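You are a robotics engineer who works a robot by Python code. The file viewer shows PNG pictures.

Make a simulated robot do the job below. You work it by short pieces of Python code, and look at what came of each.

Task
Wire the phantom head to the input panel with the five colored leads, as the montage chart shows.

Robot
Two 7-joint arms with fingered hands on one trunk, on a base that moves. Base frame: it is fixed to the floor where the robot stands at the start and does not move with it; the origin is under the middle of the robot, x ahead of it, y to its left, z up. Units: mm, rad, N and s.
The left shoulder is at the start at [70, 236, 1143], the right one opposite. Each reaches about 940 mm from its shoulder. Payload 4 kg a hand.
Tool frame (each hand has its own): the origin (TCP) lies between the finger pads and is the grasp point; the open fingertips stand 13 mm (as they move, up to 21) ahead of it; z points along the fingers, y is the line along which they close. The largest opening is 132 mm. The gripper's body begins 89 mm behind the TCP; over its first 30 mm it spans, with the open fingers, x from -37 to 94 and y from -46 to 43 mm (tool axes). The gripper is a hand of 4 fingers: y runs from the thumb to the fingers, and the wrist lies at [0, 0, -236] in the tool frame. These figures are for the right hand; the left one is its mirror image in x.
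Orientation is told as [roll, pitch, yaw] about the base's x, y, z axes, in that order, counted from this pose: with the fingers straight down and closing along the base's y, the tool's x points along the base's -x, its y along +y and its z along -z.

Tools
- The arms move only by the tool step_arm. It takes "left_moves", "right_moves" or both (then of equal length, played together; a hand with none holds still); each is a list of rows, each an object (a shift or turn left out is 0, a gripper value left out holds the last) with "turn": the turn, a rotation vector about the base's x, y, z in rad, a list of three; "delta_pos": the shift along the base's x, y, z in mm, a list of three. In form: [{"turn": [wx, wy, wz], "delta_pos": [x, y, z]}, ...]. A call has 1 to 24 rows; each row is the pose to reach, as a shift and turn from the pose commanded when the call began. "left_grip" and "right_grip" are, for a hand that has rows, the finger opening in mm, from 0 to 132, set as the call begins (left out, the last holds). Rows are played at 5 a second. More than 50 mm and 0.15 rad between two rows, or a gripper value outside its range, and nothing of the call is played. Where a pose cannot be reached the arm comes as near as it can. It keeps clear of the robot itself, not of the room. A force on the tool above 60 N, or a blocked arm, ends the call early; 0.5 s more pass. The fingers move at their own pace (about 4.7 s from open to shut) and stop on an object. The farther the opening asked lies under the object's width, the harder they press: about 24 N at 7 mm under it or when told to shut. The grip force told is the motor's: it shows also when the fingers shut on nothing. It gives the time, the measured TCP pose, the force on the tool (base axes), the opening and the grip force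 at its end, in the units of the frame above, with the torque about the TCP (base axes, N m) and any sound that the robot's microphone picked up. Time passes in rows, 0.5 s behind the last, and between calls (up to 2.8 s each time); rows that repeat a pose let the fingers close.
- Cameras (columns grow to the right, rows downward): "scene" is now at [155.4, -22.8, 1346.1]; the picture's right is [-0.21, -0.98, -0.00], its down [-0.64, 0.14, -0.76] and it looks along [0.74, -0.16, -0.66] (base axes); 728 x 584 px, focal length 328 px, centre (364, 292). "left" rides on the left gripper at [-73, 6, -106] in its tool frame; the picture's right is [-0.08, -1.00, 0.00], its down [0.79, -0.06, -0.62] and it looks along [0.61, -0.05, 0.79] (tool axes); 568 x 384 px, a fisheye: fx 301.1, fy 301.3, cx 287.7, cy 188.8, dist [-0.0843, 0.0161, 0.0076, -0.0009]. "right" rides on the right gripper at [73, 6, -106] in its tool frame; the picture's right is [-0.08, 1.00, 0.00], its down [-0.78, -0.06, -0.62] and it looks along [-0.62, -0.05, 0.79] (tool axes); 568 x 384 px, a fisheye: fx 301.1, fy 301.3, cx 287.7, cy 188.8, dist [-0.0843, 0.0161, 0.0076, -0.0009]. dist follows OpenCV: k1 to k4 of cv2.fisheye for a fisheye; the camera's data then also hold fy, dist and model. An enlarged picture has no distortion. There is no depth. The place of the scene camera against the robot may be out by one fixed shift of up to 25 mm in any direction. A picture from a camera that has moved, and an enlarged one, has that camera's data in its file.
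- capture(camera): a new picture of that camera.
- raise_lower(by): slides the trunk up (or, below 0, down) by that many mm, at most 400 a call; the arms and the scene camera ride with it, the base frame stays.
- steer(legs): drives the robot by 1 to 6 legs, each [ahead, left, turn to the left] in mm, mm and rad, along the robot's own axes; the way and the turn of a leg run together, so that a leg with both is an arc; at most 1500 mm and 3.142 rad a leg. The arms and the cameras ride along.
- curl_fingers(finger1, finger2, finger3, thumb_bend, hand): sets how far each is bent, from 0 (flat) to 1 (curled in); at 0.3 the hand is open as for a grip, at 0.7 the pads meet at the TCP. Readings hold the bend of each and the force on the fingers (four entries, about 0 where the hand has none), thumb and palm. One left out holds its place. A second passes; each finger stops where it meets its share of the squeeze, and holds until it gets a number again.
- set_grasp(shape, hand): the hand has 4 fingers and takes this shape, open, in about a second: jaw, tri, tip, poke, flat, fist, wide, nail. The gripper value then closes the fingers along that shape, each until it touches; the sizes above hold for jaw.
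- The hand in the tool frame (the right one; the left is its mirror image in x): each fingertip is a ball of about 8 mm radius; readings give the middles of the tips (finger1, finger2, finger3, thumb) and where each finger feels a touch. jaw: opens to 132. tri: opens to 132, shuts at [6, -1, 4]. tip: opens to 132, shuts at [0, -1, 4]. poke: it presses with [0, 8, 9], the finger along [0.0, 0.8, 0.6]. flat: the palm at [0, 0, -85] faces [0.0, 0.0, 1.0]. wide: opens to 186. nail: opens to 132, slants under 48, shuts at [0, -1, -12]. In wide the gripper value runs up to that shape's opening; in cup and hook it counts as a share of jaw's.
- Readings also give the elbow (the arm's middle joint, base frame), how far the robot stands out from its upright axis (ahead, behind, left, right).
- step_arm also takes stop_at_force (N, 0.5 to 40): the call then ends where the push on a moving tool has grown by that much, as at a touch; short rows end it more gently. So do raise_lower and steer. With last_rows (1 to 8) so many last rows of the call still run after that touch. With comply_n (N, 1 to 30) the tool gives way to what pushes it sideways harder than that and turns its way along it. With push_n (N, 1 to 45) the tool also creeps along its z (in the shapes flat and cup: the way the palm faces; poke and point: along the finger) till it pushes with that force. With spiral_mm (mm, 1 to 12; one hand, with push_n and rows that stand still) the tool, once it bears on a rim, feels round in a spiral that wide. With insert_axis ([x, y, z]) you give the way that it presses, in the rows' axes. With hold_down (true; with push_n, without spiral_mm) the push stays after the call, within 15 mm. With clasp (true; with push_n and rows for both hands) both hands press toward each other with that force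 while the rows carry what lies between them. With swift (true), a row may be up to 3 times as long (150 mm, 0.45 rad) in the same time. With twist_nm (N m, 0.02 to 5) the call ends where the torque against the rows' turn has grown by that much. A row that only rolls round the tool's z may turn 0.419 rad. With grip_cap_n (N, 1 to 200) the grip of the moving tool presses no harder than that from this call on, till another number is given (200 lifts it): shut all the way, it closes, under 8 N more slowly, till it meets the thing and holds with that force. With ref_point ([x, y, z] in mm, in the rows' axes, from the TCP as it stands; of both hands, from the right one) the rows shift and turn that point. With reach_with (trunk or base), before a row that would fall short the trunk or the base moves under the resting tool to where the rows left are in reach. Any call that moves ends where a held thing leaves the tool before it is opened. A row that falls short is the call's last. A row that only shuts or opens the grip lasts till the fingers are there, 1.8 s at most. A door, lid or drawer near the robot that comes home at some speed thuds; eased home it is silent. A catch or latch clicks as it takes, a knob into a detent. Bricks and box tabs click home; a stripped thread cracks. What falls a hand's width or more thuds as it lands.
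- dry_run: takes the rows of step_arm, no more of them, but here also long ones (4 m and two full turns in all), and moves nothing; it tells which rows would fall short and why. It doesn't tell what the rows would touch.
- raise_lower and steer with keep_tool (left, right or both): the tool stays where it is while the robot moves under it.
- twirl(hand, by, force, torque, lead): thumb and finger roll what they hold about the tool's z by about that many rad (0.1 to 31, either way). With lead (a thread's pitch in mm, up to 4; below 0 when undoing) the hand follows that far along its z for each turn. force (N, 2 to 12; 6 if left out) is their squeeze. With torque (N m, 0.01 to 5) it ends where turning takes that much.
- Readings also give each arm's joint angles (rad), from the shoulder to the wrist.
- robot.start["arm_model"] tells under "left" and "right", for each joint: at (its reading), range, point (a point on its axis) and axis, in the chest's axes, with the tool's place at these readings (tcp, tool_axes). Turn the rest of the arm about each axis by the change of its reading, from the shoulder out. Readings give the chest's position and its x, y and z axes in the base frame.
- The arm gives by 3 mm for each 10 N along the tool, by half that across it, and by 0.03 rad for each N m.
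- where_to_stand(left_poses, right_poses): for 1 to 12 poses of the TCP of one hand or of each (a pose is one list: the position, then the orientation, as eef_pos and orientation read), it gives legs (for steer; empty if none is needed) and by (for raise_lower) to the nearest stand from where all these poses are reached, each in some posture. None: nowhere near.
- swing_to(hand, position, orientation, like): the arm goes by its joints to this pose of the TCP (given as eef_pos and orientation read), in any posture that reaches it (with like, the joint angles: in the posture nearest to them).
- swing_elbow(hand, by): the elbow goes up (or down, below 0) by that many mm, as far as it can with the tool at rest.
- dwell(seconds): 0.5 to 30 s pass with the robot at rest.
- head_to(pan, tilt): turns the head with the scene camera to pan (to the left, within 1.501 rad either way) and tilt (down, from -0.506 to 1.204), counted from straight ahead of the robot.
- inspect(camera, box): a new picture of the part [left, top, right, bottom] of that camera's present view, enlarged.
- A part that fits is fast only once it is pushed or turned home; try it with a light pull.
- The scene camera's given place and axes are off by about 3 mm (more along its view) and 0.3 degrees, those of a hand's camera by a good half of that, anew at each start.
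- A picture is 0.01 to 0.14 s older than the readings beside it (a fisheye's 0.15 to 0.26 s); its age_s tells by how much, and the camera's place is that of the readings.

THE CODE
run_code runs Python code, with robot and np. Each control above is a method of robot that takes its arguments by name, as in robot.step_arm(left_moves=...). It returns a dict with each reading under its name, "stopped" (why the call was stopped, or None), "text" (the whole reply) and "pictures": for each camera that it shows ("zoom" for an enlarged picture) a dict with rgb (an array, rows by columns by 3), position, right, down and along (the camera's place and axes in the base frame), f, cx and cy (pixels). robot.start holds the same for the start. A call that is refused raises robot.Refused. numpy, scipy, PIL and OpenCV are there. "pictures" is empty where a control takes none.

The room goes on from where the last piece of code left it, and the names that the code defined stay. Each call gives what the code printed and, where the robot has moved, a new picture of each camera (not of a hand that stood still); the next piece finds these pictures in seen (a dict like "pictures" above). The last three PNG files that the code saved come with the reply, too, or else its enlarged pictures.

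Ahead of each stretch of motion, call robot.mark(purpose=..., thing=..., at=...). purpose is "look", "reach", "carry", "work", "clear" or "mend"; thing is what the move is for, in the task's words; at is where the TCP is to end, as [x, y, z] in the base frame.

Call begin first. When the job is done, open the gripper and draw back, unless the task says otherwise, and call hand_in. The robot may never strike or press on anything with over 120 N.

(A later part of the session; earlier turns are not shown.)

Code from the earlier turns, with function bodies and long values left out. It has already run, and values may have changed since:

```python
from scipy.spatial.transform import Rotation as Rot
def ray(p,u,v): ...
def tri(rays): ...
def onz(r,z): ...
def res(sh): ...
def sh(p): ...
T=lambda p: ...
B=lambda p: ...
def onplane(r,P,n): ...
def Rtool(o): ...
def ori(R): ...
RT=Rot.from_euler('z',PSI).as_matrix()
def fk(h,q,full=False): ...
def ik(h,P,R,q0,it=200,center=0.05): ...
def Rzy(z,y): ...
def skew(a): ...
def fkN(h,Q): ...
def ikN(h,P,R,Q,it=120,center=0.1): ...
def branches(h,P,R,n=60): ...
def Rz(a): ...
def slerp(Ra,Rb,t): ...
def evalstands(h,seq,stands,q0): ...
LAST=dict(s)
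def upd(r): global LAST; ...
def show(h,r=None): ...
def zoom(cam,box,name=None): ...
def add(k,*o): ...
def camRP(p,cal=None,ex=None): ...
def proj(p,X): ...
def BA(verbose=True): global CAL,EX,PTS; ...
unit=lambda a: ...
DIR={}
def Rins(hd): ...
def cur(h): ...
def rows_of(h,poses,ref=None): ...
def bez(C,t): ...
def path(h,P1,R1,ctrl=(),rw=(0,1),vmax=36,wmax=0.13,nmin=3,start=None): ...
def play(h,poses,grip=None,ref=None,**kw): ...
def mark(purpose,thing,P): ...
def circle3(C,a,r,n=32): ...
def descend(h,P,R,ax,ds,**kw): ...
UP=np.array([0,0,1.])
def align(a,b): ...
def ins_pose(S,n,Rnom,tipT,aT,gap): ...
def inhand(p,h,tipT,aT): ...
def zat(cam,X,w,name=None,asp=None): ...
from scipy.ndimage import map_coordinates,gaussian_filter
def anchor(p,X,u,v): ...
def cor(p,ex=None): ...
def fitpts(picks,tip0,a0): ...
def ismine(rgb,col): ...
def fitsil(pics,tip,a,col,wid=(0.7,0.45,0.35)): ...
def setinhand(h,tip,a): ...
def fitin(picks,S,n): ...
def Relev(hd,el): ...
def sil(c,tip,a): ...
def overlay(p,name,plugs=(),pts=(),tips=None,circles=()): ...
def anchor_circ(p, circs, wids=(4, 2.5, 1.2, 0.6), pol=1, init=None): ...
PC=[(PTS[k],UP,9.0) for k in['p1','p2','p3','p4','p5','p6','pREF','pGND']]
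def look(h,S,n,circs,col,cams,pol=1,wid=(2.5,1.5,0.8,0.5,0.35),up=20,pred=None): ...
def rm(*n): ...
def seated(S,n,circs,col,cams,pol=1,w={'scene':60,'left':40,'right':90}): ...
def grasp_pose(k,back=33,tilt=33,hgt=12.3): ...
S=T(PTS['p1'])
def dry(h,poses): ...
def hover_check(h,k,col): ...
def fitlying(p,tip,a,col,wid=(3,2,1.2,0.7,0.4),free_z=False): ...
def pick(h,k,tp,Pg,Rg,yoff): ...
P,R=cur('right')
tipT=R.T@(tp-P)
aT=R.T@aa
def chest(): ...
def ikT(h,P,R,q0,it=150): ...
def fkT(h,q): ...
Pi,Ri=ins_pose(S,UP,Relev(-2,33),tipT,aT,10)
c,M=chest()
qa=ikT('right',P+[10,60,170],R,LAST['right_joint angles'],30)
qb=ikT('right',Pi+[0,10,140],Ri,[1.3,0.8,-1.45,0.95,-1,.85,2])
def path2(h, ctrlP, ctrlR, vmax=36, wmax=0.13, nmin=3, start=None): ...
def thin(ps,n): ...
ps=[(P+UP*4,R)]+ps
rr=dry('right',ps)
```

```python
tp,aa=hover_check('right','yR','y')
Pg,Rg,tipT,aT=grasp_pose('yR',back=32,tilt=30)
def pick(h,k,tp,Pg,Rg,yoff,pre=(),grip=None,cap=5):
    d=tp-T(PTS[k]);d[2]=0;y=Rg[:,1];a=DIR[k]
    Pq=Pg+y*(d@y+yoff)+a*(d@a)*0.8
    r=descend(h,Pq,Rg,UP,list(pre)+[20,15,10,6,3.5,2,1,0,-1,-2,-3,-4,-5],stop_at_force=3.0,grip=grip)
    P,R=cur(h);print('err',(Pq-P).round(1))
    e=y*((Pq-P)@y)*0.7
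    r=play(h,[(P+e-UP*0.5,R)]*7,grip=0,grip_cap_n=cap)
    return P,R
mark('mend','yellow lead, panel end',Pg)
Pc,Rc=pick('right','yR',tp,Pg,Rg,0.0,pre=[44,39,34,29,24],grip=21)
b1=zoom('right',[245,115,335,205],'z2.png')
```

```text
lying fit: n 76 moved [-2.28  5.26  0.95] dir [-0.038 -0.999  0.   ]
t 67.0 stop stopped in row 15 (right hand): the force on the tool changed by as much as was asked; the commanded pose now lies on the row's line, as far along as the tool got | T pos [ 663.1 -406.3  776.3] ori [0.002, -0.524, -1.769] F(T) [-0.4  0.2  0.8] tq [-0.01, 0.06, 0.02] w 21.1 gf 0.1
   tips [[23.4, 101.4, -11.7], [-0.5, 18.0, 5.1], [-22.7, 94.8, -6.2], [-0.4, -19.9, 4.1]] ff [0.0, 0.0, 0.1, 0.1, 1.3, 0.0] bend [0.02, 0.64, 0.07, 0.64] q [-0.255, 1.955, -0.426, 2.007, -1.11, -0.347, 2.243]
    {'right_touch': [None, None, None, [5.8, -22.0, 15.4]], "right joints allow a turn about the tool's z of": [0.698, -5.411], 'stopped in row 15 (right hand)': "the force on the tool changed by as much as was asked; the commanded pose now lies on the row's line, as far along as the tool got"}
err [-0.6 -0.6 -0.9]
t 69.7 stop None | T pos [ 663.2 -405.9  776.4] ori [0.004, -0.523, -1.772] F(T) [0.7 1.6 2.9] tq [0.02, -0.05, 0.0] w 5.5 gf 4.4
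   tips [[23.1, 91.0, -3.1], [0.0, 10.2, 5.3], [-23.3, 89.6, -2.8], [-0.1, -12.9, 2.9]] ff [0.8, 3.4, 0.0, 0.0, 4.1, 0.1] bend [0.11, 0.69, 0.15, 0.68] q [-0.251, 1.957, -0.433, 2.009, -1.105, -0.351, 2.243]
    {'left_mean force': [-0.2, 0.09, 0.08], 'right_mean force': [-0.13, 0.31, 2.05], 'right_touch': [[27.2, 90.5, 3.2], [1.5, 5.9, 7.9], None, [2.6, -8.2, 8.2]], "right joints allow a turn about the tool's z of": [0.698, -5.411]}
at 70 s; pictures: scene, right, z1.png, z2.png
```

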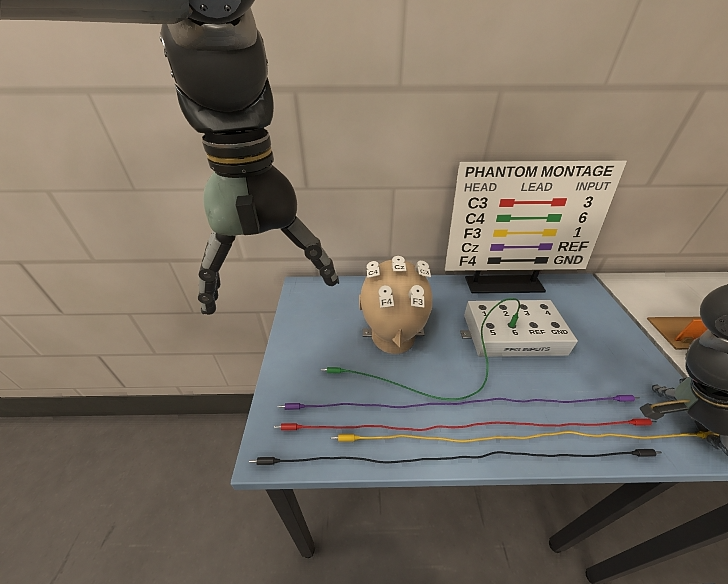

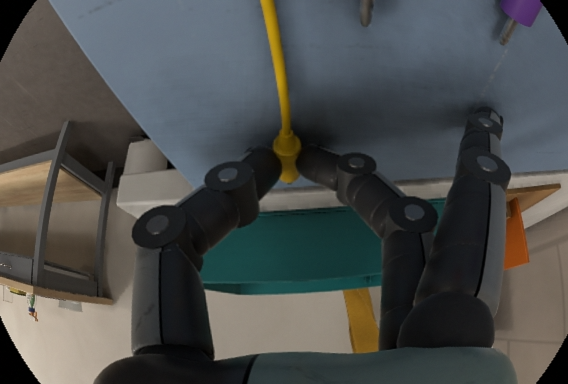

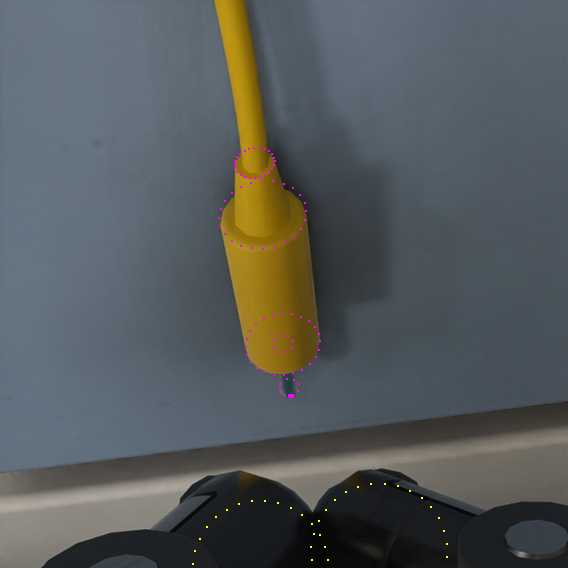

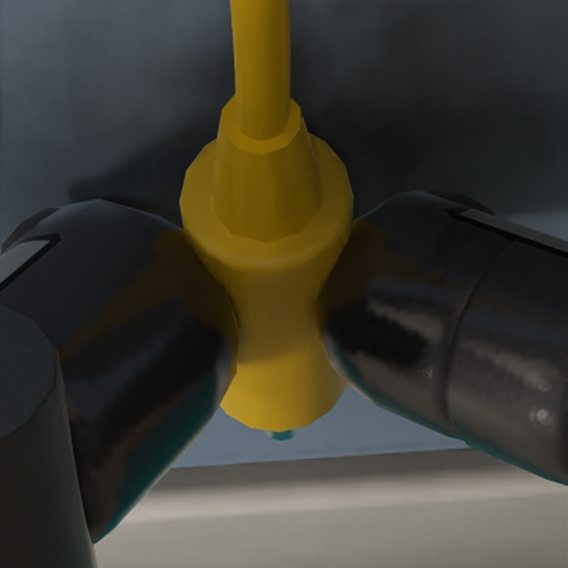

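```python
P,R=cur('right')
tipT=R.T@(tp-P);tipT[1]=-2.5;aT=R.T@aa
mark('carry','yellow lead, panel end to input 1',S+[0,-10,32])
r=play('right',[(P+UP*d,R) for d in(2,6,12,20,30,40)])
def fithand(h,col):
    p=zoom(h,[243,115,333,205]);tip,a=inhand(p,h,tipT,aT)
    tip,a=fitsil([p],tip,a,col,wid=(2,1.2,0.7,0.4));overlay(p,'z1.png',[(tip,a)])
    out=setinhand(h,T(tip),T(a));print(out);return out
tipT,aT=fithand('right','y')
```

```text
t 71.4 stop None | T pos [ 660.6 -405.3  814.8] ori [-0.001, -0.521, -1.769] F(T) [ 0.3 -1.3  0.7] tq [-0.02, 0.03, 0.01] w 5.9 gf 3.1
   tips [[22.2, 96.5, -5.8], [0.0, 10.2, 5.3], [-23.6, 91.2, -2.8], [-0.1, -12.9, 2.9]] ff [0.0, 2.6, 0.0, 0.0, 2.6, 0.1] bend [0.08, 0.69, 0.14, 0.68] q [-0.143, 2.046, -0.487, 2.063, -1.122, -0.271, 2.251]
    {'right_touch': [None, [1.8, 5.2, 8.4], None, [0.9, -6.4, 7.3]], "right joints allow a turn about the tool's z of": [0.698, -5.411]}
edges [19] med 0.026 dr [-0.115  0.     0.114] moved [-0.57 -0.2   1.39] [-0.007  0.     0.004]
(array([-25.24 ,  -3.072,  24.593]), array([-0.868, -0.04 ,  0.496]))
at 71 s; pictures: scene, right, z1.png
```

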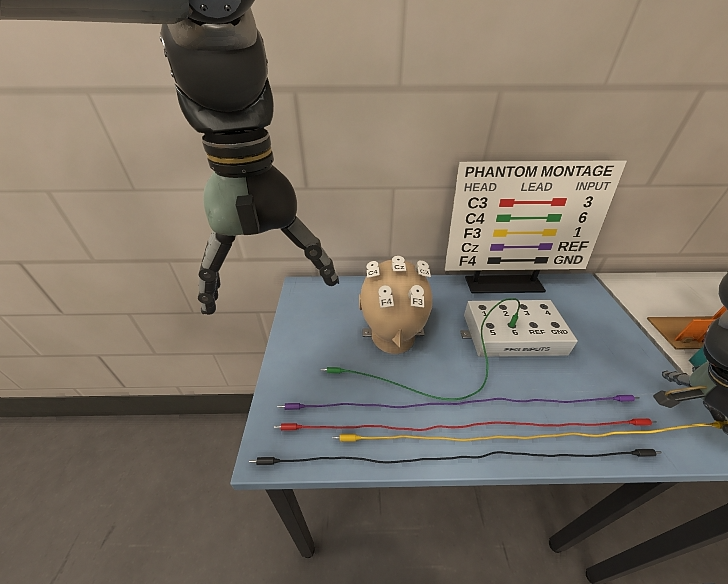

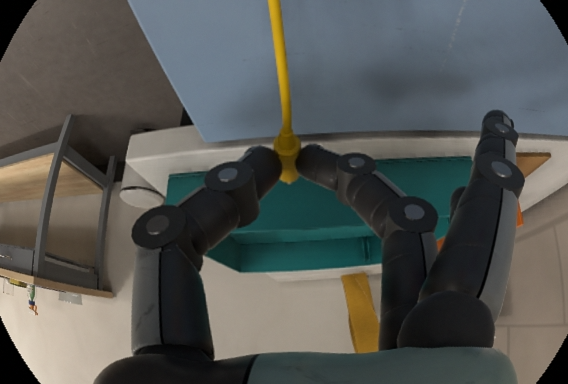

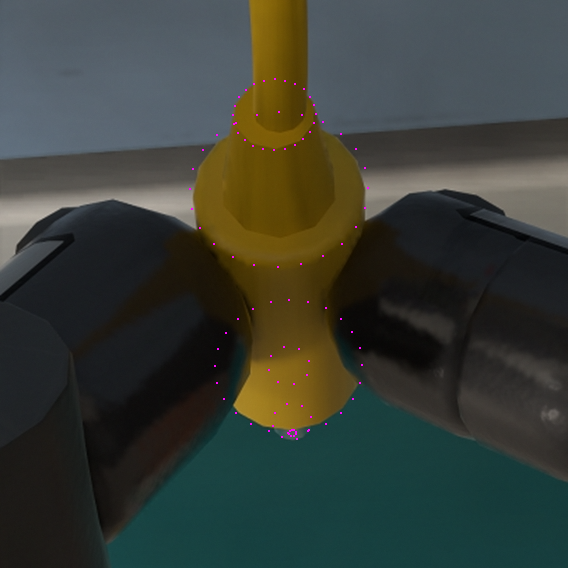

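```python
P,R=cur('right')
Pi,Ri=ins_pose(S,UP,Relev(-2,30),tipT,aT,10)
ps=path2('right',[P+[0,25,120],np.array([740,-120,1040]),Pi+[0,0,170],Pi],[R,Relev(50,30),Relev(50,30),Ri,Ri],vmax=33,wmax=0.115)
print(len(ps));rr=dry('right',thin(ps,23)+[(Pi-UP*17,Ri)])
assert rr['text'].startswith('every')
n=len(ps); k=min(24,n)
for i,(p_,_) in enumerate(ps): print(i,p_.round(),end='; ')
if n<=24: r=play('right',ps)
else:
    ps=path2('right',[P+[0,25,120],np.array([740,-120,1040]),Pi+[0,0,170],Pi],[R,Relev(50,30),Relev(50,30),Ri,Ri],vmax=33*n/24,wmax=0.115*n/24)
    r=play('right',thin(ps,24))
print(Pi-cur('right')[0])
if r['stopped'] is None: pics,tip,a=look('right',S,UP,PC,'y',['right','scene','left'],wid=(4,2.5,1.5,0.8,0.5,0.35))
```

```text
25
every row is in reach
0 [ 661. -402.  825.]; 1 [ 662. -394.  844.]; 2 [ 666. -381.  864.]; 3 [ 671. -367.  880.]; 4 [ 676. -354.  894.]; 5 [ 682. -340.  907.]; 6 [ 689. -325.  918.]; 7 [ 697. -310.  929.]; 8 [ 705. -295.  939.]; 9 [ 715. -278.  949.]; 10 [ 726. -261.  958.]; 11 [ 739. -243.  967.]; 12 [ 754. -225.  975.]; 13 [ 771. -205.  981.]; 14 [ 791. -185.  986.]; 15 [ 813. -165.  989.]; 16 [ 837. -147.  987.]; 17 [ 861. -131.  982.]; 18 [ 884. -118.  973.]; 19 [ 904. -109.  959.]; 20 [ 923. -102.  940.]; 21 [937. -97. 916.]; 22 [947. -95. 886.]; 23 [950. -95. 865.]; 24 [950. -95. 854.]; t 77.0 stop None | T pos [952.2 -95.5 853.8] ori [0.087, 1.045, -1.661] F(T) [ 0.   0.5 -1.6] tq [0.01, -0.02, 0.01] w 5.8 gf 3.1
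   tips [[22.2, 96.5, -5.8], [0.0, 10.2, 5.3], [-23.6, 91.2, -2.8], [-0.1, -12.9, 2.9]] ff [0.0, 2.4, 0.0, 0.1, 2.5, 0.0] bend [0.08, 0.69, 0.14, 0.68] q [1.518, 0.812, -2.023, 0.578, -1.089, 1.431, 1.693]
    {'right_touch': [None, [1.4, 4.8, 8.1], None, [1.2, -5.8, 6.5]], "right joints allow a turn about the tool's z of": [1.396, -6.283]}
[-2.161  0.759  0.131]
right anchor [ 2.13 -2.32 -0.98] inliers 50 of 480
scene anchor [0.24 0.17 0.04] inliers 151 of 480
left anchor [ 0.56 -0.55 -0.85] inliers 99 of 480
edges [22, 53, 37] med 0.089 dr [ 0.063 -0.096  0.032] moved [ 0.29 -1.94 -1.55] [ 0.002 -0.036  0.001]
tip-S [ 2.65 -2.85  8.27] along 8.27 lat [ 2.65 -2.85  0.  ] axis [ 0.006 -0.041 -0.999] err deg 2.4
at 77 s; pictures: scene, right, z1.png, z2.png, z3.png
```

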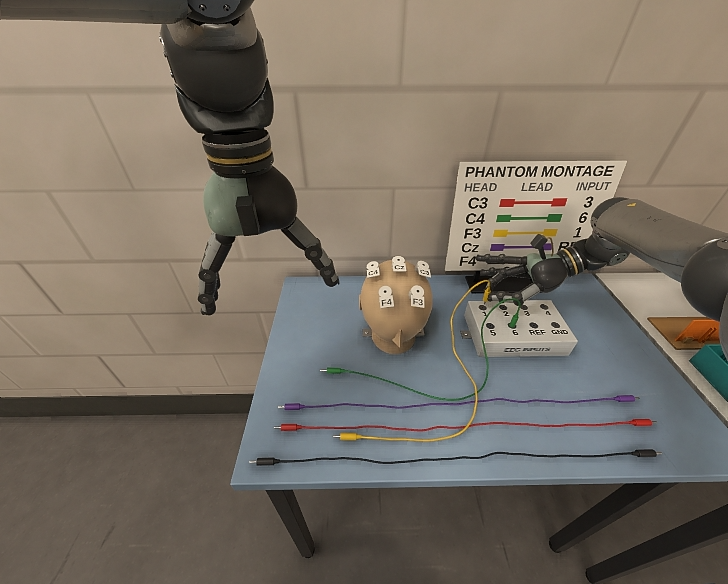

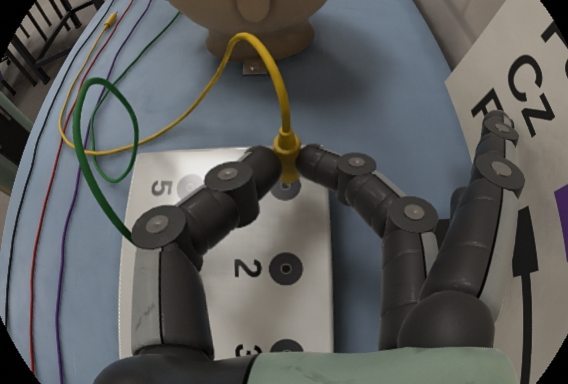

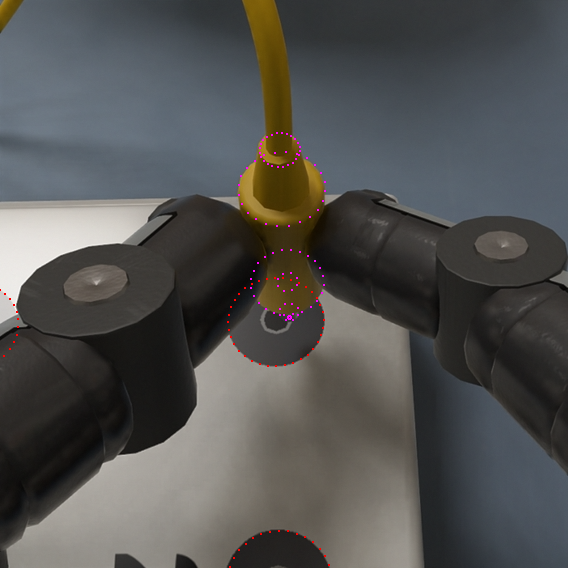

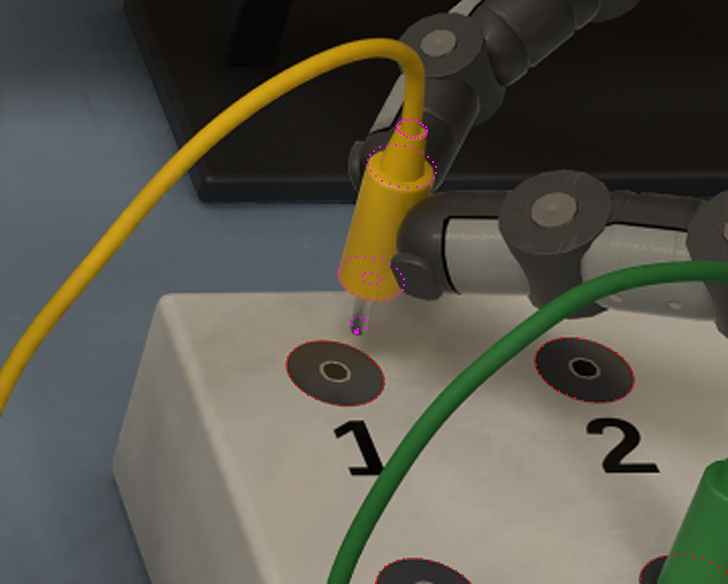

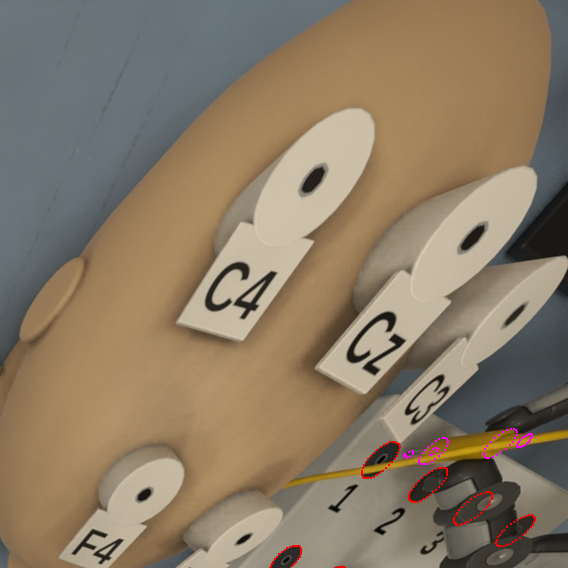

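```python
def look(h,S,n,circs,col,cams,pol=1,wid=(2.5,1.5,0.8,0.5,0.35),up=20,pred=None,W=None):
    W=W or {'scene':60,h:170}
    pics=[zat(c,S+n*up,W.get(c,26)) for c in cams]
    for c in pics: anchor_circ(c,circs,pol=pol)
    tip,a=pred or inhand(pics[0],h,tipT,aT)
    tip,a=fitsil(pics,tip,a,col,wid=wid);e=T(tip)-S
    print('tip-S',e.round(2),'along',(e@n).round(2),'lat',(e-n*(e@n)).round(2),'axis',T(a),'err deg',np.degrees(np.arccos(-T(a)@n)).round(1))
    for c,nm in zip(pics,('z1.png','z2.png','z3.png')): overlay(c,nm,[(tip,a)],circles=circs)
    return pics,T(tip),T(a)
tipT,aT=setinhand('right',tip,a)
P,R=cur('right');Pi,Ri=ins_pose(S,UP,R,tipT,aT,0)
r=descend('right',Pi,Ri,UP,[6.5,4.5,2.8,1.8,1.8]);print(Pi+UP*1.8-cur('right')[0])
pics,tip,a=look('right',S,UP,PC,'y',['right','scene','left'])
```

```text
t 78.6 stop None | T pos [949.  -93.2 847.4] ori [0.092, 1.089, -1.658] F(T) [ 0.3  0.5 -1.1] tq [0.04, -0.05, 0.0] w 5.8 gf 2.9
   tips [[22.2, 96.5, -5.8], [0.0, 10.2, 5.3], [-23.6, 91.2, -2.8], [-0.1, -12.9, 2.9]] ff [0.0, 2.4, 0.1, 0.0, 2.4, 0.0] bend [0.08, 0.69, 0.14, 0.68] q [1.478, 0.808, -2.009, 0.557, -1.052, 1.473, 1.705]
    {'right_touch': [None, [0.7, 5.2, 8.3], None, [1.4, -5.8, 6.2]], "right joints allow a turn about the tool's z of": [1.396, -6.283]}
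[ 0.735 -0.839 -0.38 ]
right anchor [ 1.09 -2.38  0.43] inliers 47 of 480
scene anchor [0.05 0.28 0.21] inliers 128 of 480
left anchor [-0.01 -0.21 -0.2 ] inliers 57 of 480
edges [21, 62, 37] med 0.05 dr [0.036 0.016 0.143] moved [ 0.69 -0.97 -0.88] [-0.002 -0.003 -0.   ]
tip-S [ 0.09 -0.02  1.32] along 1.32 lat [ 0.09 -0.02  0.  ] axis [ 0.001  0.001 -1.   ] err deg 0.1
at 79 s; pictures: scene, right, z1.png, z2.png, z3.png
```

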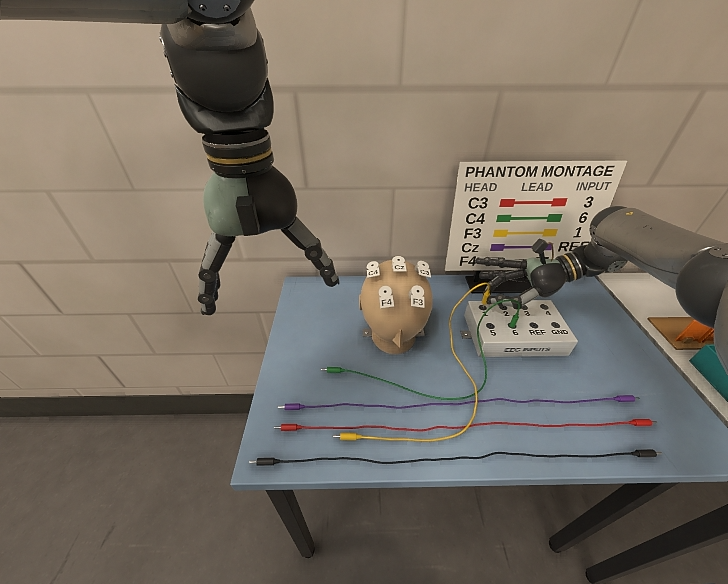

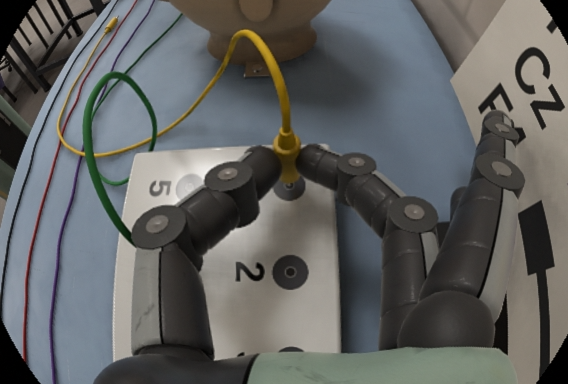

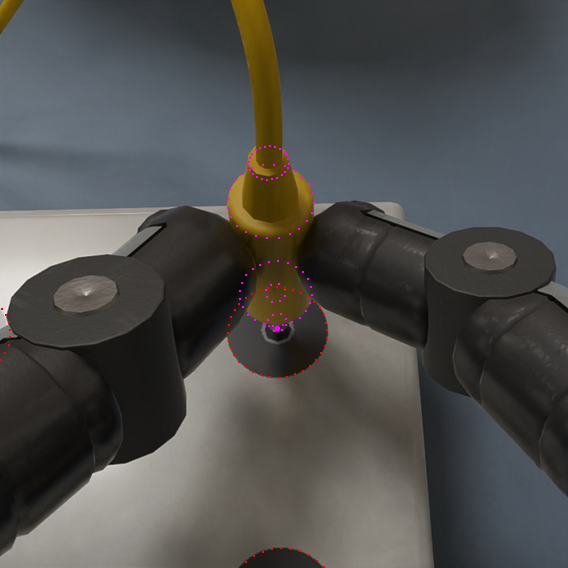

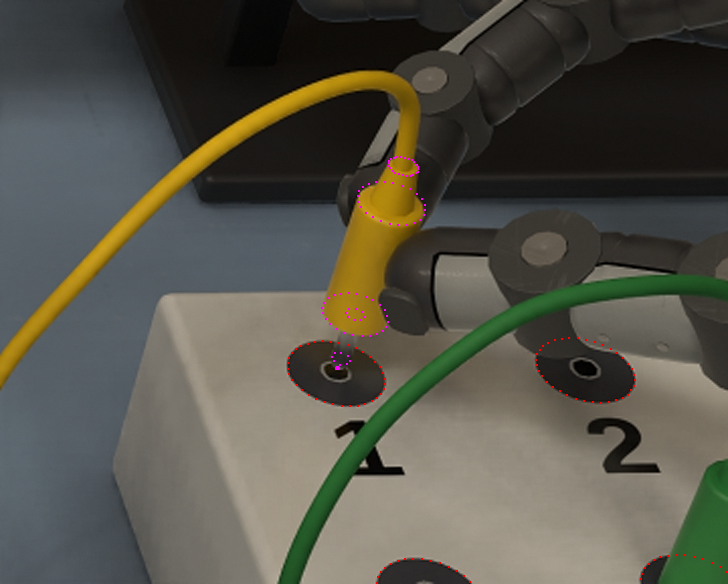

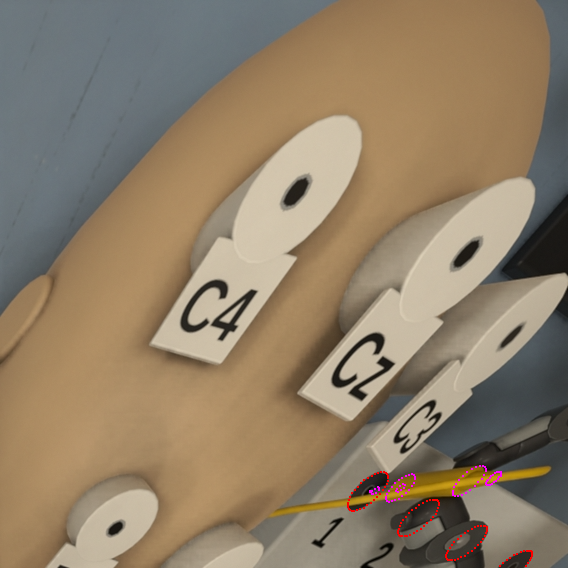

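```python
P,R=cur('right');Pi=P+(S-tip)
mark('work','yellow lead, press its plug into input 1',Pi-UP*4)
r=descend('right',Pi,R,UP,[0.3,-1,-2.3,-3.6,-4.8,-5.8,-5.8],stop_at_force=4)
pics,tip,a=look('right',S,UP,PC,'y',['right','scene'],pred=(B(S-UP*4),-UP))
```

```text
t 80.4 stop None | T pos [948.  -95.  840.3] ori [0.09, 1.089, -1.66] F(T) [ 0.3 -0.5  0.4] tq [0.04, 0.03, 0.0] w 4.9 gf 3.0
   tips [[22.2, 96.5, -5.8], [0.0, 7.2, 3.8], [-23.6, 91.2, -2.8], [0.5, -11.9, 3.4]] ff [0.1, 0.5, 0.0, 0.1, 0.3, 0.0] bend [0.08, 0.71, 0.14, 0.68] q [1.461, 0.806, -2.0, 0.55, -1.044, 1.471, 1.705]
    {'right_touch': [None, [2.2, 3.0, 10.1], None, [2.4, -4.8, 9.5]], "right joints allow a turn about the tool's z of": [1.396, -6.283]}
right anchor [ 0.62 -2.73  0.7 ] inliers 36 of 480
scene anchor [-0.35  0.5   0.58] inliers 101 of 480
edges [11, 66] med 0.059 dr [-0.008 -0.    -0.179] moved [-1.51  0.66  0.04] [-0.04  -0.078  0.004]
tip-S [-1.51  0.66 -3.96] along -3.96 lat [-1.51  0.66  0.  ] axis [-0.04  -0.078 -0.996] err deg 5.0
at 81 s; pictures: scene, right, z1.png, z2.png
```

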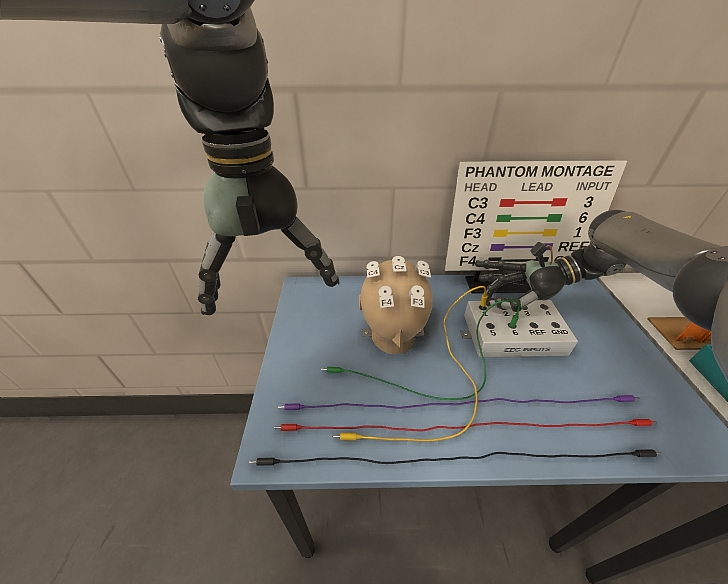

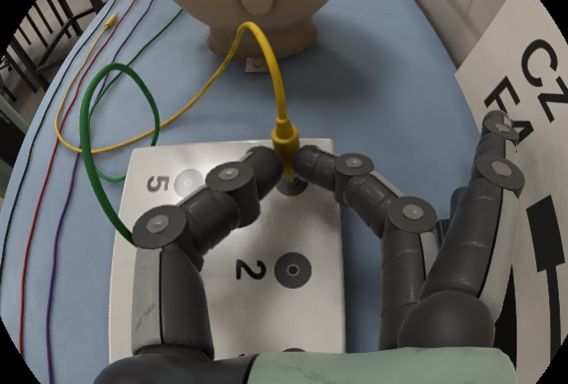

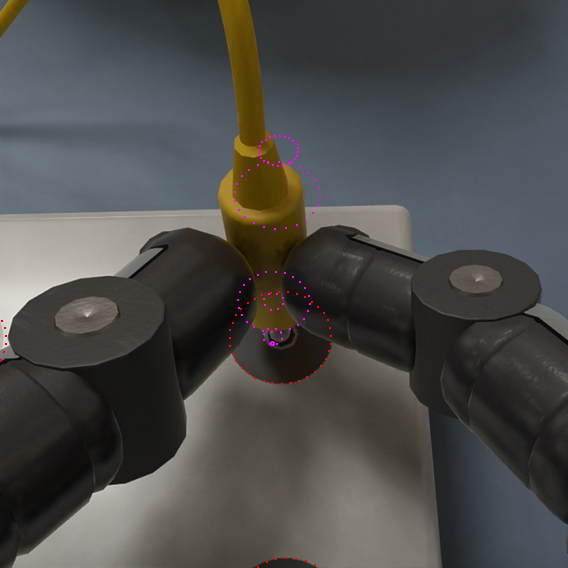

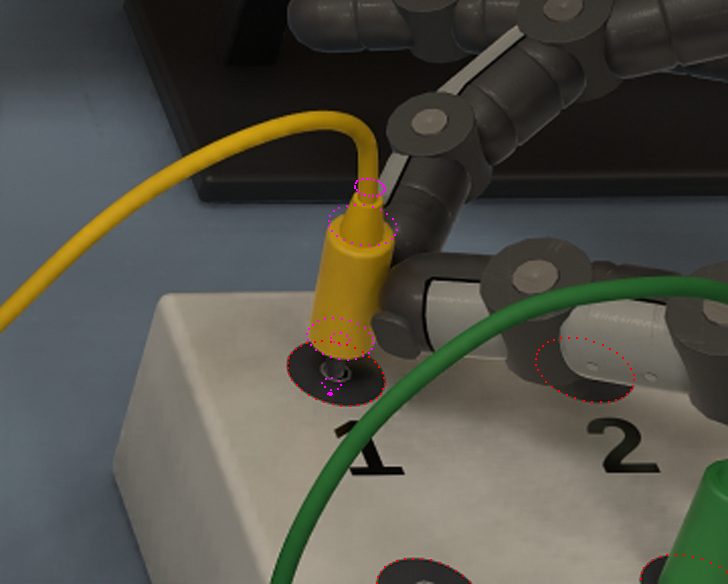

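```python
def fitstand(pics,S,n,col,depth=4.0,rng_=0.2):
    # plug whose axis passes through the hole: coarse search on colour masks, then edges
    n_=B(n);e1=unit(np.cross(n_,[0.3,0.9,0.1]));e2=np.cross(n_,e1);cs_=[cor(p) for p in pics]
    Ms=[gaussian_filter(ismine(p['rgb'].reshape(-1,3),col).reshape(p['rgb'].shape[:2]).astype(float),1.2) for p in pics]
    def score(x,w):
        a=unit(-n_+x[1]*e1+x[2]*e2);tip=B(S)+a*x[0];sc=0
        for c,M in zip(cs_,Ms):
            X,N,K=sil(c,tip,a);m=K!=1;Ui=proj(c,X[m]-N[m]*w);Uo=proj(c,X[m]+N[m]*w)
            sc+=(map_coordinates(M,[Ui[:,1]-.5,Ui[:,0]-.5],order=1)-map_coordinates(M,[Uo[:,1]-.5,Uo[:,0]-.5],order=1)).sum()
        return sc
    g=np.linspace(-rng_,rng_,11);best=max(([depth,i,j] for i in g for j in g),key=lambda x:score(x,1.5))
    from scipy.optimize import minimize
    for w in(1.0,0.4):
        best=minimize(lambda x:-score(x,w),best,method='Nelder-Mead',options=dict(initial_simplex=np.array(best)+np.vstack([np.zeros(3),np.diag([1,.02,.02])]),maxfev=120)).x
    a=unit(-n_+best[1]*e1+best[2]*e2);print('depth',best[0].round(2),'axis',T(a),'lean',np.degrees(np.arccos(-a@n_)).round(1),'score',round(score(best,.6)))
    return T(B(S)+a*best[0]),T(a)
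def look_in(h,S,n,circs,col,cams,pol=1,depth=4.0,rng_=0.2,up=20):
    W={'scene':60,h:170};pics=[zat(c,S+n*up,W.get(c,36)) for c in cams]
    for c in pics: anchor_circ(c,circs,pol=pol)
    tip,a=fitstand(pics,S,n,col,depth,rng_)
    for c,nm in zip(pics,('z1.png','z2.png','z3.png')): overlay(c,nm,[(B(tip),B(a))],circles=circs)
    return pics,tip,a
pics,tip,a=look_in('right',S,UP,PC,'y',['right','scene'])
off=T(pics[0]['dpos'])
for el in(45,55):
  R2=Relev(0,el);C=tip-a*34;P2=C-off-R2@np.array([0,-2.6,4.5]);print(C-S)
  print('idle3 bottom at home',[(P2+R2@np.array([-23,y,z])-UP*(8+10)-S).round(1) for y,z in((102,-11),(91,-3),(83,1))])
  dry('right',[(P2,R2),(P2-UP*16,R2)])
```

```text
right anchor [ 0.62 -2.73  0.69] inliers 36 of 480
scene anchor [-0.37  0.51  0.6 ] inliers 102 of 480
depth 2.72 axis [ 0.058 -0.125 -0.99 ] lean 7.9 score 95
[-1.818  3.918 30.985]
idle3 bottom at home [array([102.2, -20.6,   7. ]), array([ 91.2, -14.9,   1.3]), array([ 83.2, -12.1,  -1.5])]
every row is in reach
[-1.818  3.918 30.985]
idle3 bottom at home [array([102.2, -21.1,  11.8]), array([ 91.2, -16.5,   5.2]), array([ 83.2, -14.2,   2. ])]
every row is in reach
at 81 s; pictures: scene, z1.png, z2.png
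```

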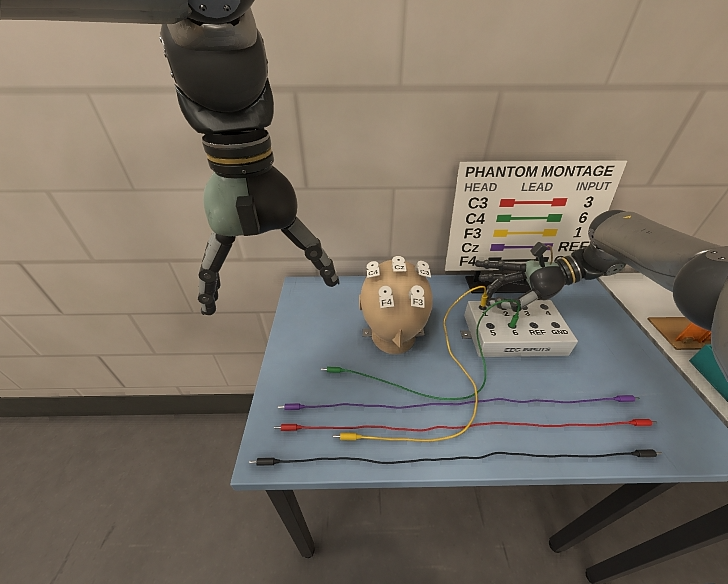

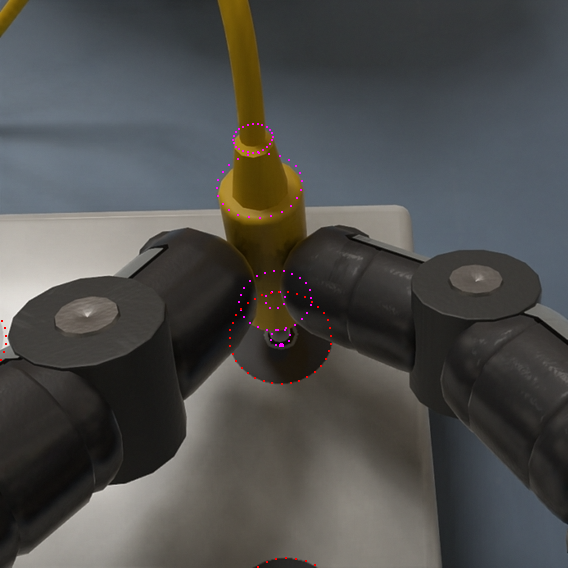

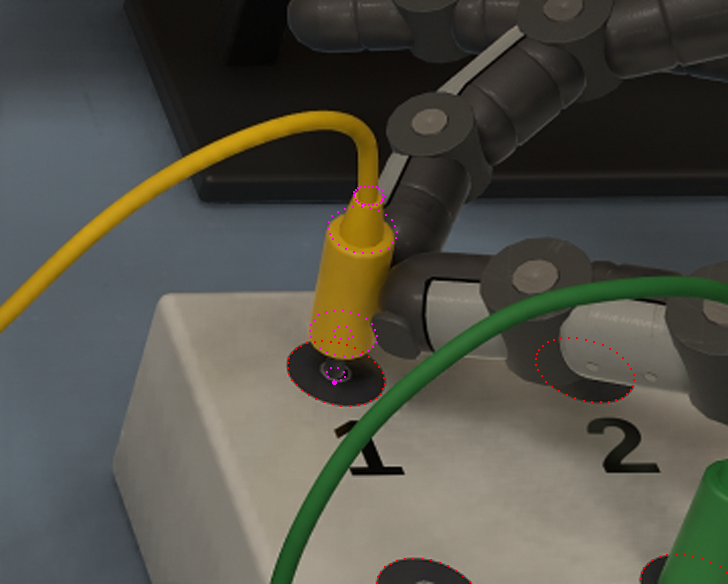

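```python
R2=Relev(-1,38);fw=unit(R2[:,2]*[1,1,0]);C=tip-a*33+fw*0.5;C[0]+=0.6;P2=C-off-R2@np.array([0,-2.6,4.5])
P,R=cur('right')
mark('reach','yellow lead, deeper grip on its plug in input 1',P2)
r=play('right',[(P+(P2-P)*f,slerp(R,R2,f)) for f in(0,0.15,0.45,0.8,1,1)],grip=19);print(P2-cur('right')[0])
pics,tip,a=look_in('right',S,UP,PC,'y',['right','scene'],depth=3)
off=T(pics[0]['dpos']);P,R=cur('right');Cp=P+off+R@np.array([0,-2.6,4.5]);b=(tip-Cp)@a;print('pinch at',b,'from tip; off axis',Cp-(tip-a*b))
```

```text
t 83.0 stop None | T pos [948.3 -82.3 842. ] ori [-0.008, 0.905, -1.75] F(T) [-0.3  0.8 -0.1] tq [-0.01, 0.01, 0.02] w 19.3 gf 0.0
   tips [[22.4, 100.5, -11.7], [0.3, 16.3, 4.8], [-22.9, 102.5, -10.1], [-0.3, -20.0, 3.8]] ff [0.0, 0.0, 0.0, 0.0, 0.0, 0.0] bend [0.02, 0.65, 0.01, 0.64] q [1.534, 0.824, -1.888, 0.663, -1.243, 1.155, 1.682]
    {"right joints allow a turn about the tool's z of": [1.571, -5.76]}
[ 0.606 -0.151 -0.202]
right anchor [ 1.29 -2.2  -0.24] inliers 57 of 480
scene anchor [0.1  0.21 0.07] inliers 98 of 480
code40:8: RuntimeWarning: invalid value encountered in sqrt
  n=w*r/D+sg*e*np.sqrt(1-(r/D)**2);X.append(tip-a*b+n*r);N.append(n);K.append(k)
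depth 1.26 axis [ 0.032 -0.117 -0.993] lean 7.0 score 75
pinch at 30.935412572577075 from tip; off axis [-0.172  1.477 -0.18 ]
at 83 s; pictures: scene, right, z1.png, z2.png
```

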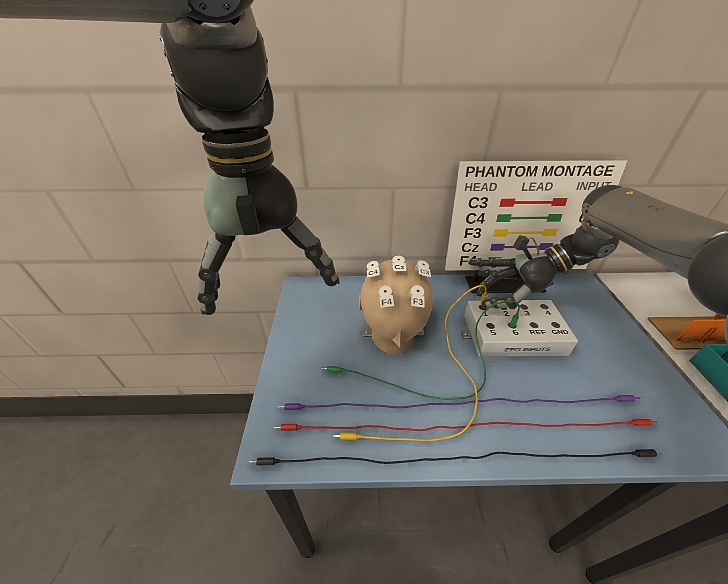

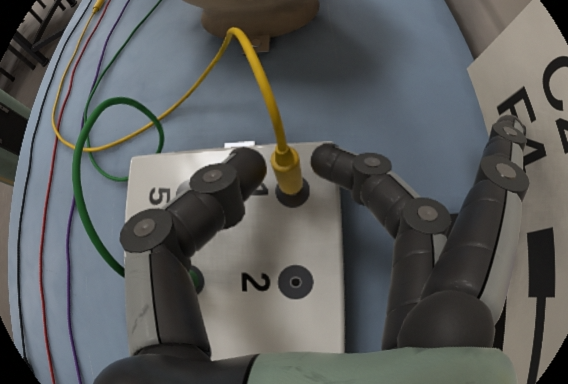

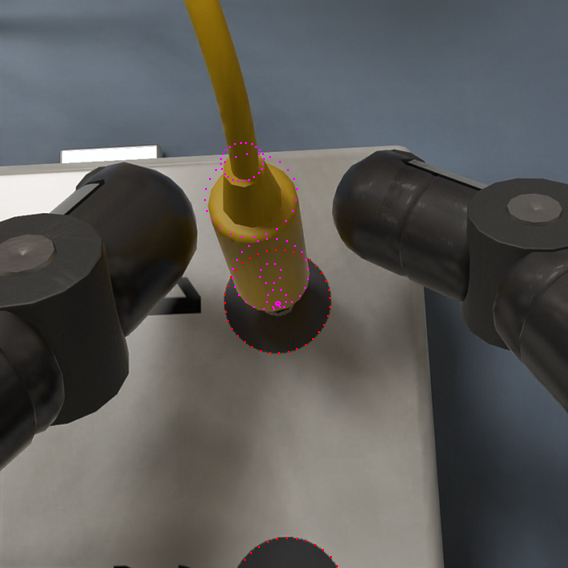

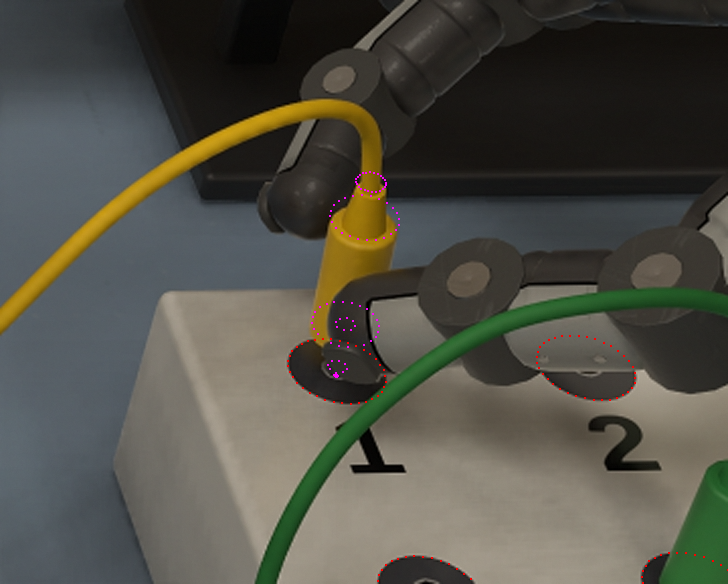

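```python
P,R=cur('right')
r=play('right',[(P,R)]*5,grip=0,grip_cap_n=24)
pics,tip,a=look_in('right',S,UP,PC,'y',['right','scene'],depth=3)
off=T(pics[0]['dpos']);P,R=cur('right');Cp=P+off+R@np.array([0,-2.6,4.5]);b=(tip-Cp)@a;print('pinch at',b,'from tip; off axis',Cp-(tip-a*b))
```

```text
t 85.1 stop None | T pos [948.4 -82.2 841.7] ori [-0.007, 0.906, -1.75] F(T) [1.1 0.3 0.1] tq [-0.02, -0.03, 0.02] w 9.7 gf 24.0
   tips [[23.3, 79.9, 2.9], [0.6, 9.4, 3.7], [-22.6, 89.2, -0.5], [0.5, -12.9, 1.7]] ff [0.0, 19.7, 0.1, 0.1, 19.9, 0.1] bend [0.24, 0.7, 0.15, 0.67] q [1.532, 0.824, -1.89, 0.663, -1.243, 1.157, 1.681]
    {'left_mean force': [-0.06, 0.23, -0.05], 'right_mean force': [0.24, 0.13, 0.0], 'right_touch': [None, [-0.8, 5.1, 3.5], None, [-1.0, -6.3, 0.2]], "right joints allow a turn about the tool's z of": [1.571, -5.76]}
right anchor [ 1.24 -1.5   0.62] inliers 58 of 480
scene anchor [-0.33  0.47  0.54] inliers 117 of 480
depth 2.4 axis [-0.075 -0.    -0.997] lean 4.3 score 43
pinch at 32.07074279975832 from tip; off axis [-3.324  5.781  0.25 ]
at 85 s; pictures: scene, right, z1.png, z2.png
```

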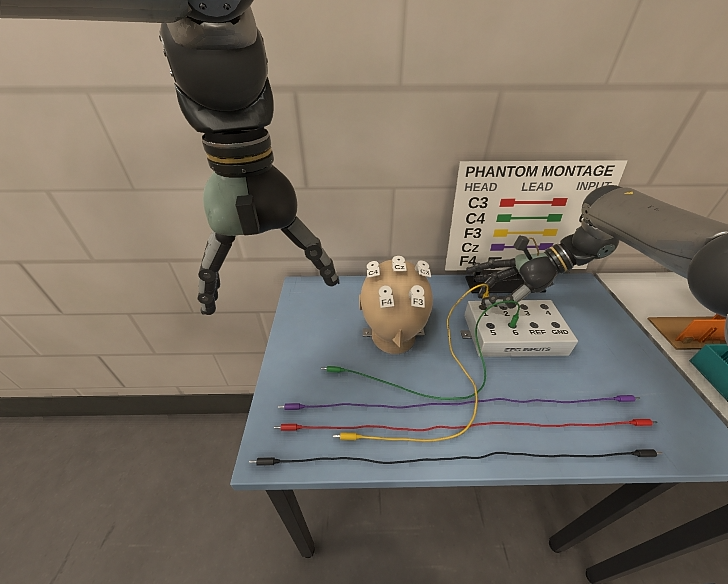

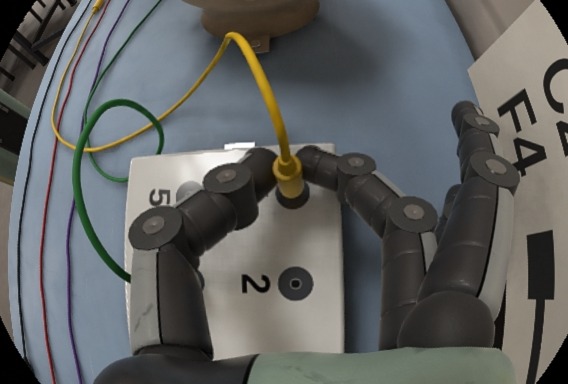

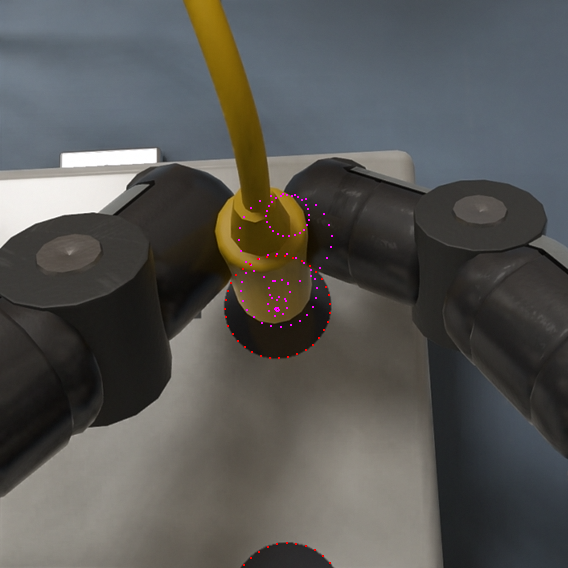

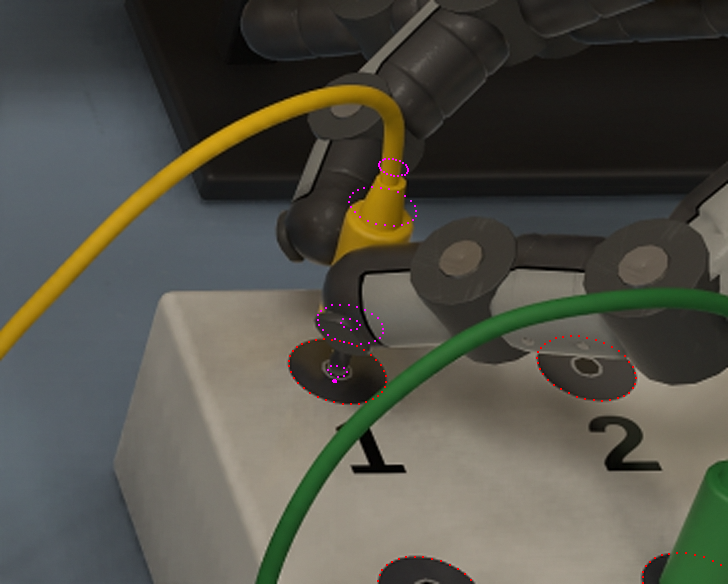

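```python
tb,ab=fitin([(pics[0],42,262,230),(pics[0],51,256,206),(pics[1],42,378,221),(pics[1],51,390,181)],S,UP)
for c,nm in zip(pics,('z1.png','z2.png')): overlay(c,nm,[(tb,ab)],circles=PC)
print(T(tb-ab*32)-S)
```

```text
depth 3.06 axis [ 0.001 -0.036 -0.999] res [0.02 0.17 0.36 0.37]
[-0.034  1.035 28.924]
at 85 s; pictures: z1.png, z2.png
```

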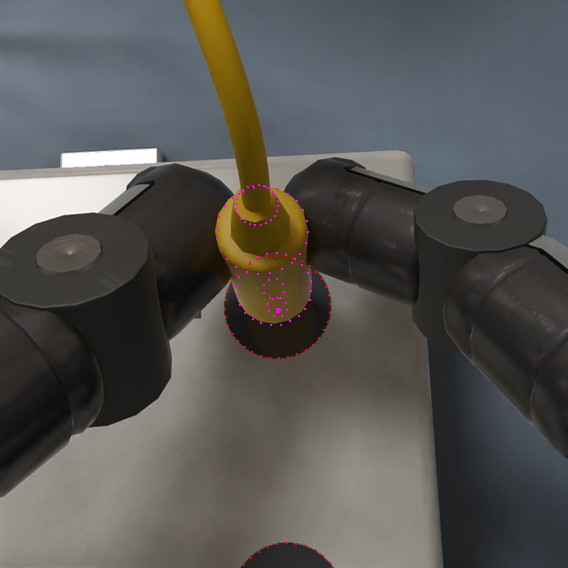

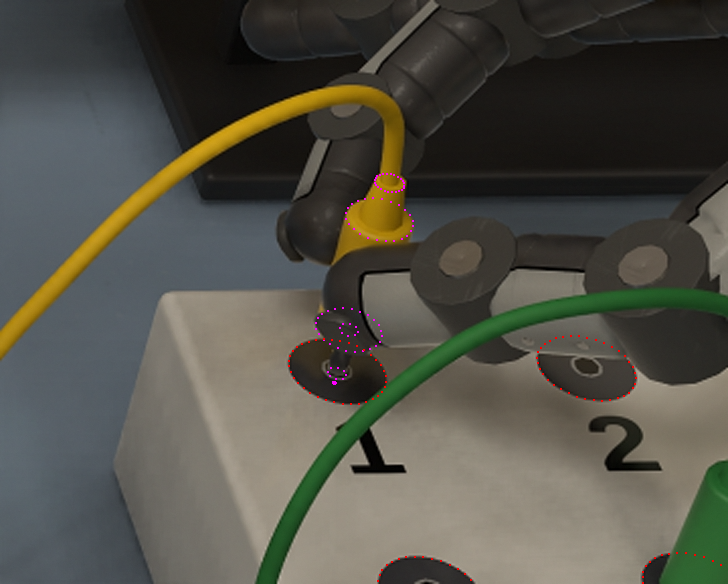

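```python
def press(h,S,n,tip,a,extra=7,force=16):
    global tipT,aT
    tipT,aT=setinhand(h,tip,a);P,R=cur(h);d0=(S-tip)@n
    Pi,Ri=ins_pose(S,n,R,tipT,aT,0)
    ds=list(-np.arange(d0+0.7,14+extra+0.01,1.5))+[-(14+extra)]*2
    r=descend(h,Pi,Ri,n,ds,stop_at_force=force);print('hand depth',((Pi-cur(h)[0])@n).round(1),'heard',r.get('heard'));return r
mark('work','yellow lead, press its plug into input 1',cur('right')[0]-UP*11)
r=press('right',S,UP,T(tb),T(ab))
seated(S,UP,PC,'y',['scene','right'],w={'scene':60,'right':170})
```

```text
t 88.1 stop None | T pos [949.1 -82.6 829.5] ori [-0.005, 0.946, -1.748] F(T) [-0.6 -0.5 14.3] tq [-0.03, 0.01, -0.03] w 10.1 gf 23.9
   tips [[22.7, 77.7, 4.9], [0.6, 9.4, 3.7], [-22.6, 89.2, -0.5], [0.0, -13.3, 1.9]] ff [0.1, 21.4, 0.1, 0.1, 23.5, 0.0] bend [0.26, 0.7, 0.15, 0.67] q [1.496, 0.792, -1.948, 0.602, -1.164, 1.264, 1.696]
    {'right_touch': [None, [-1.4, 5.5, 2.2], None, [-0.6, -5.7, 0.8]], "right joints allow a turn about the tool's z of": [1.571, -5.934], 'heard': 'snap'}
hand depth 15.4 heard snap
scene anchor [-0.43  0.46  0.68] inliers 65 of 480
right anchor [ 1.25 -1.87 -1.28] inliers 31 of 480
at 88 s; pictures: scene, right, z1.png, z2.png
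```

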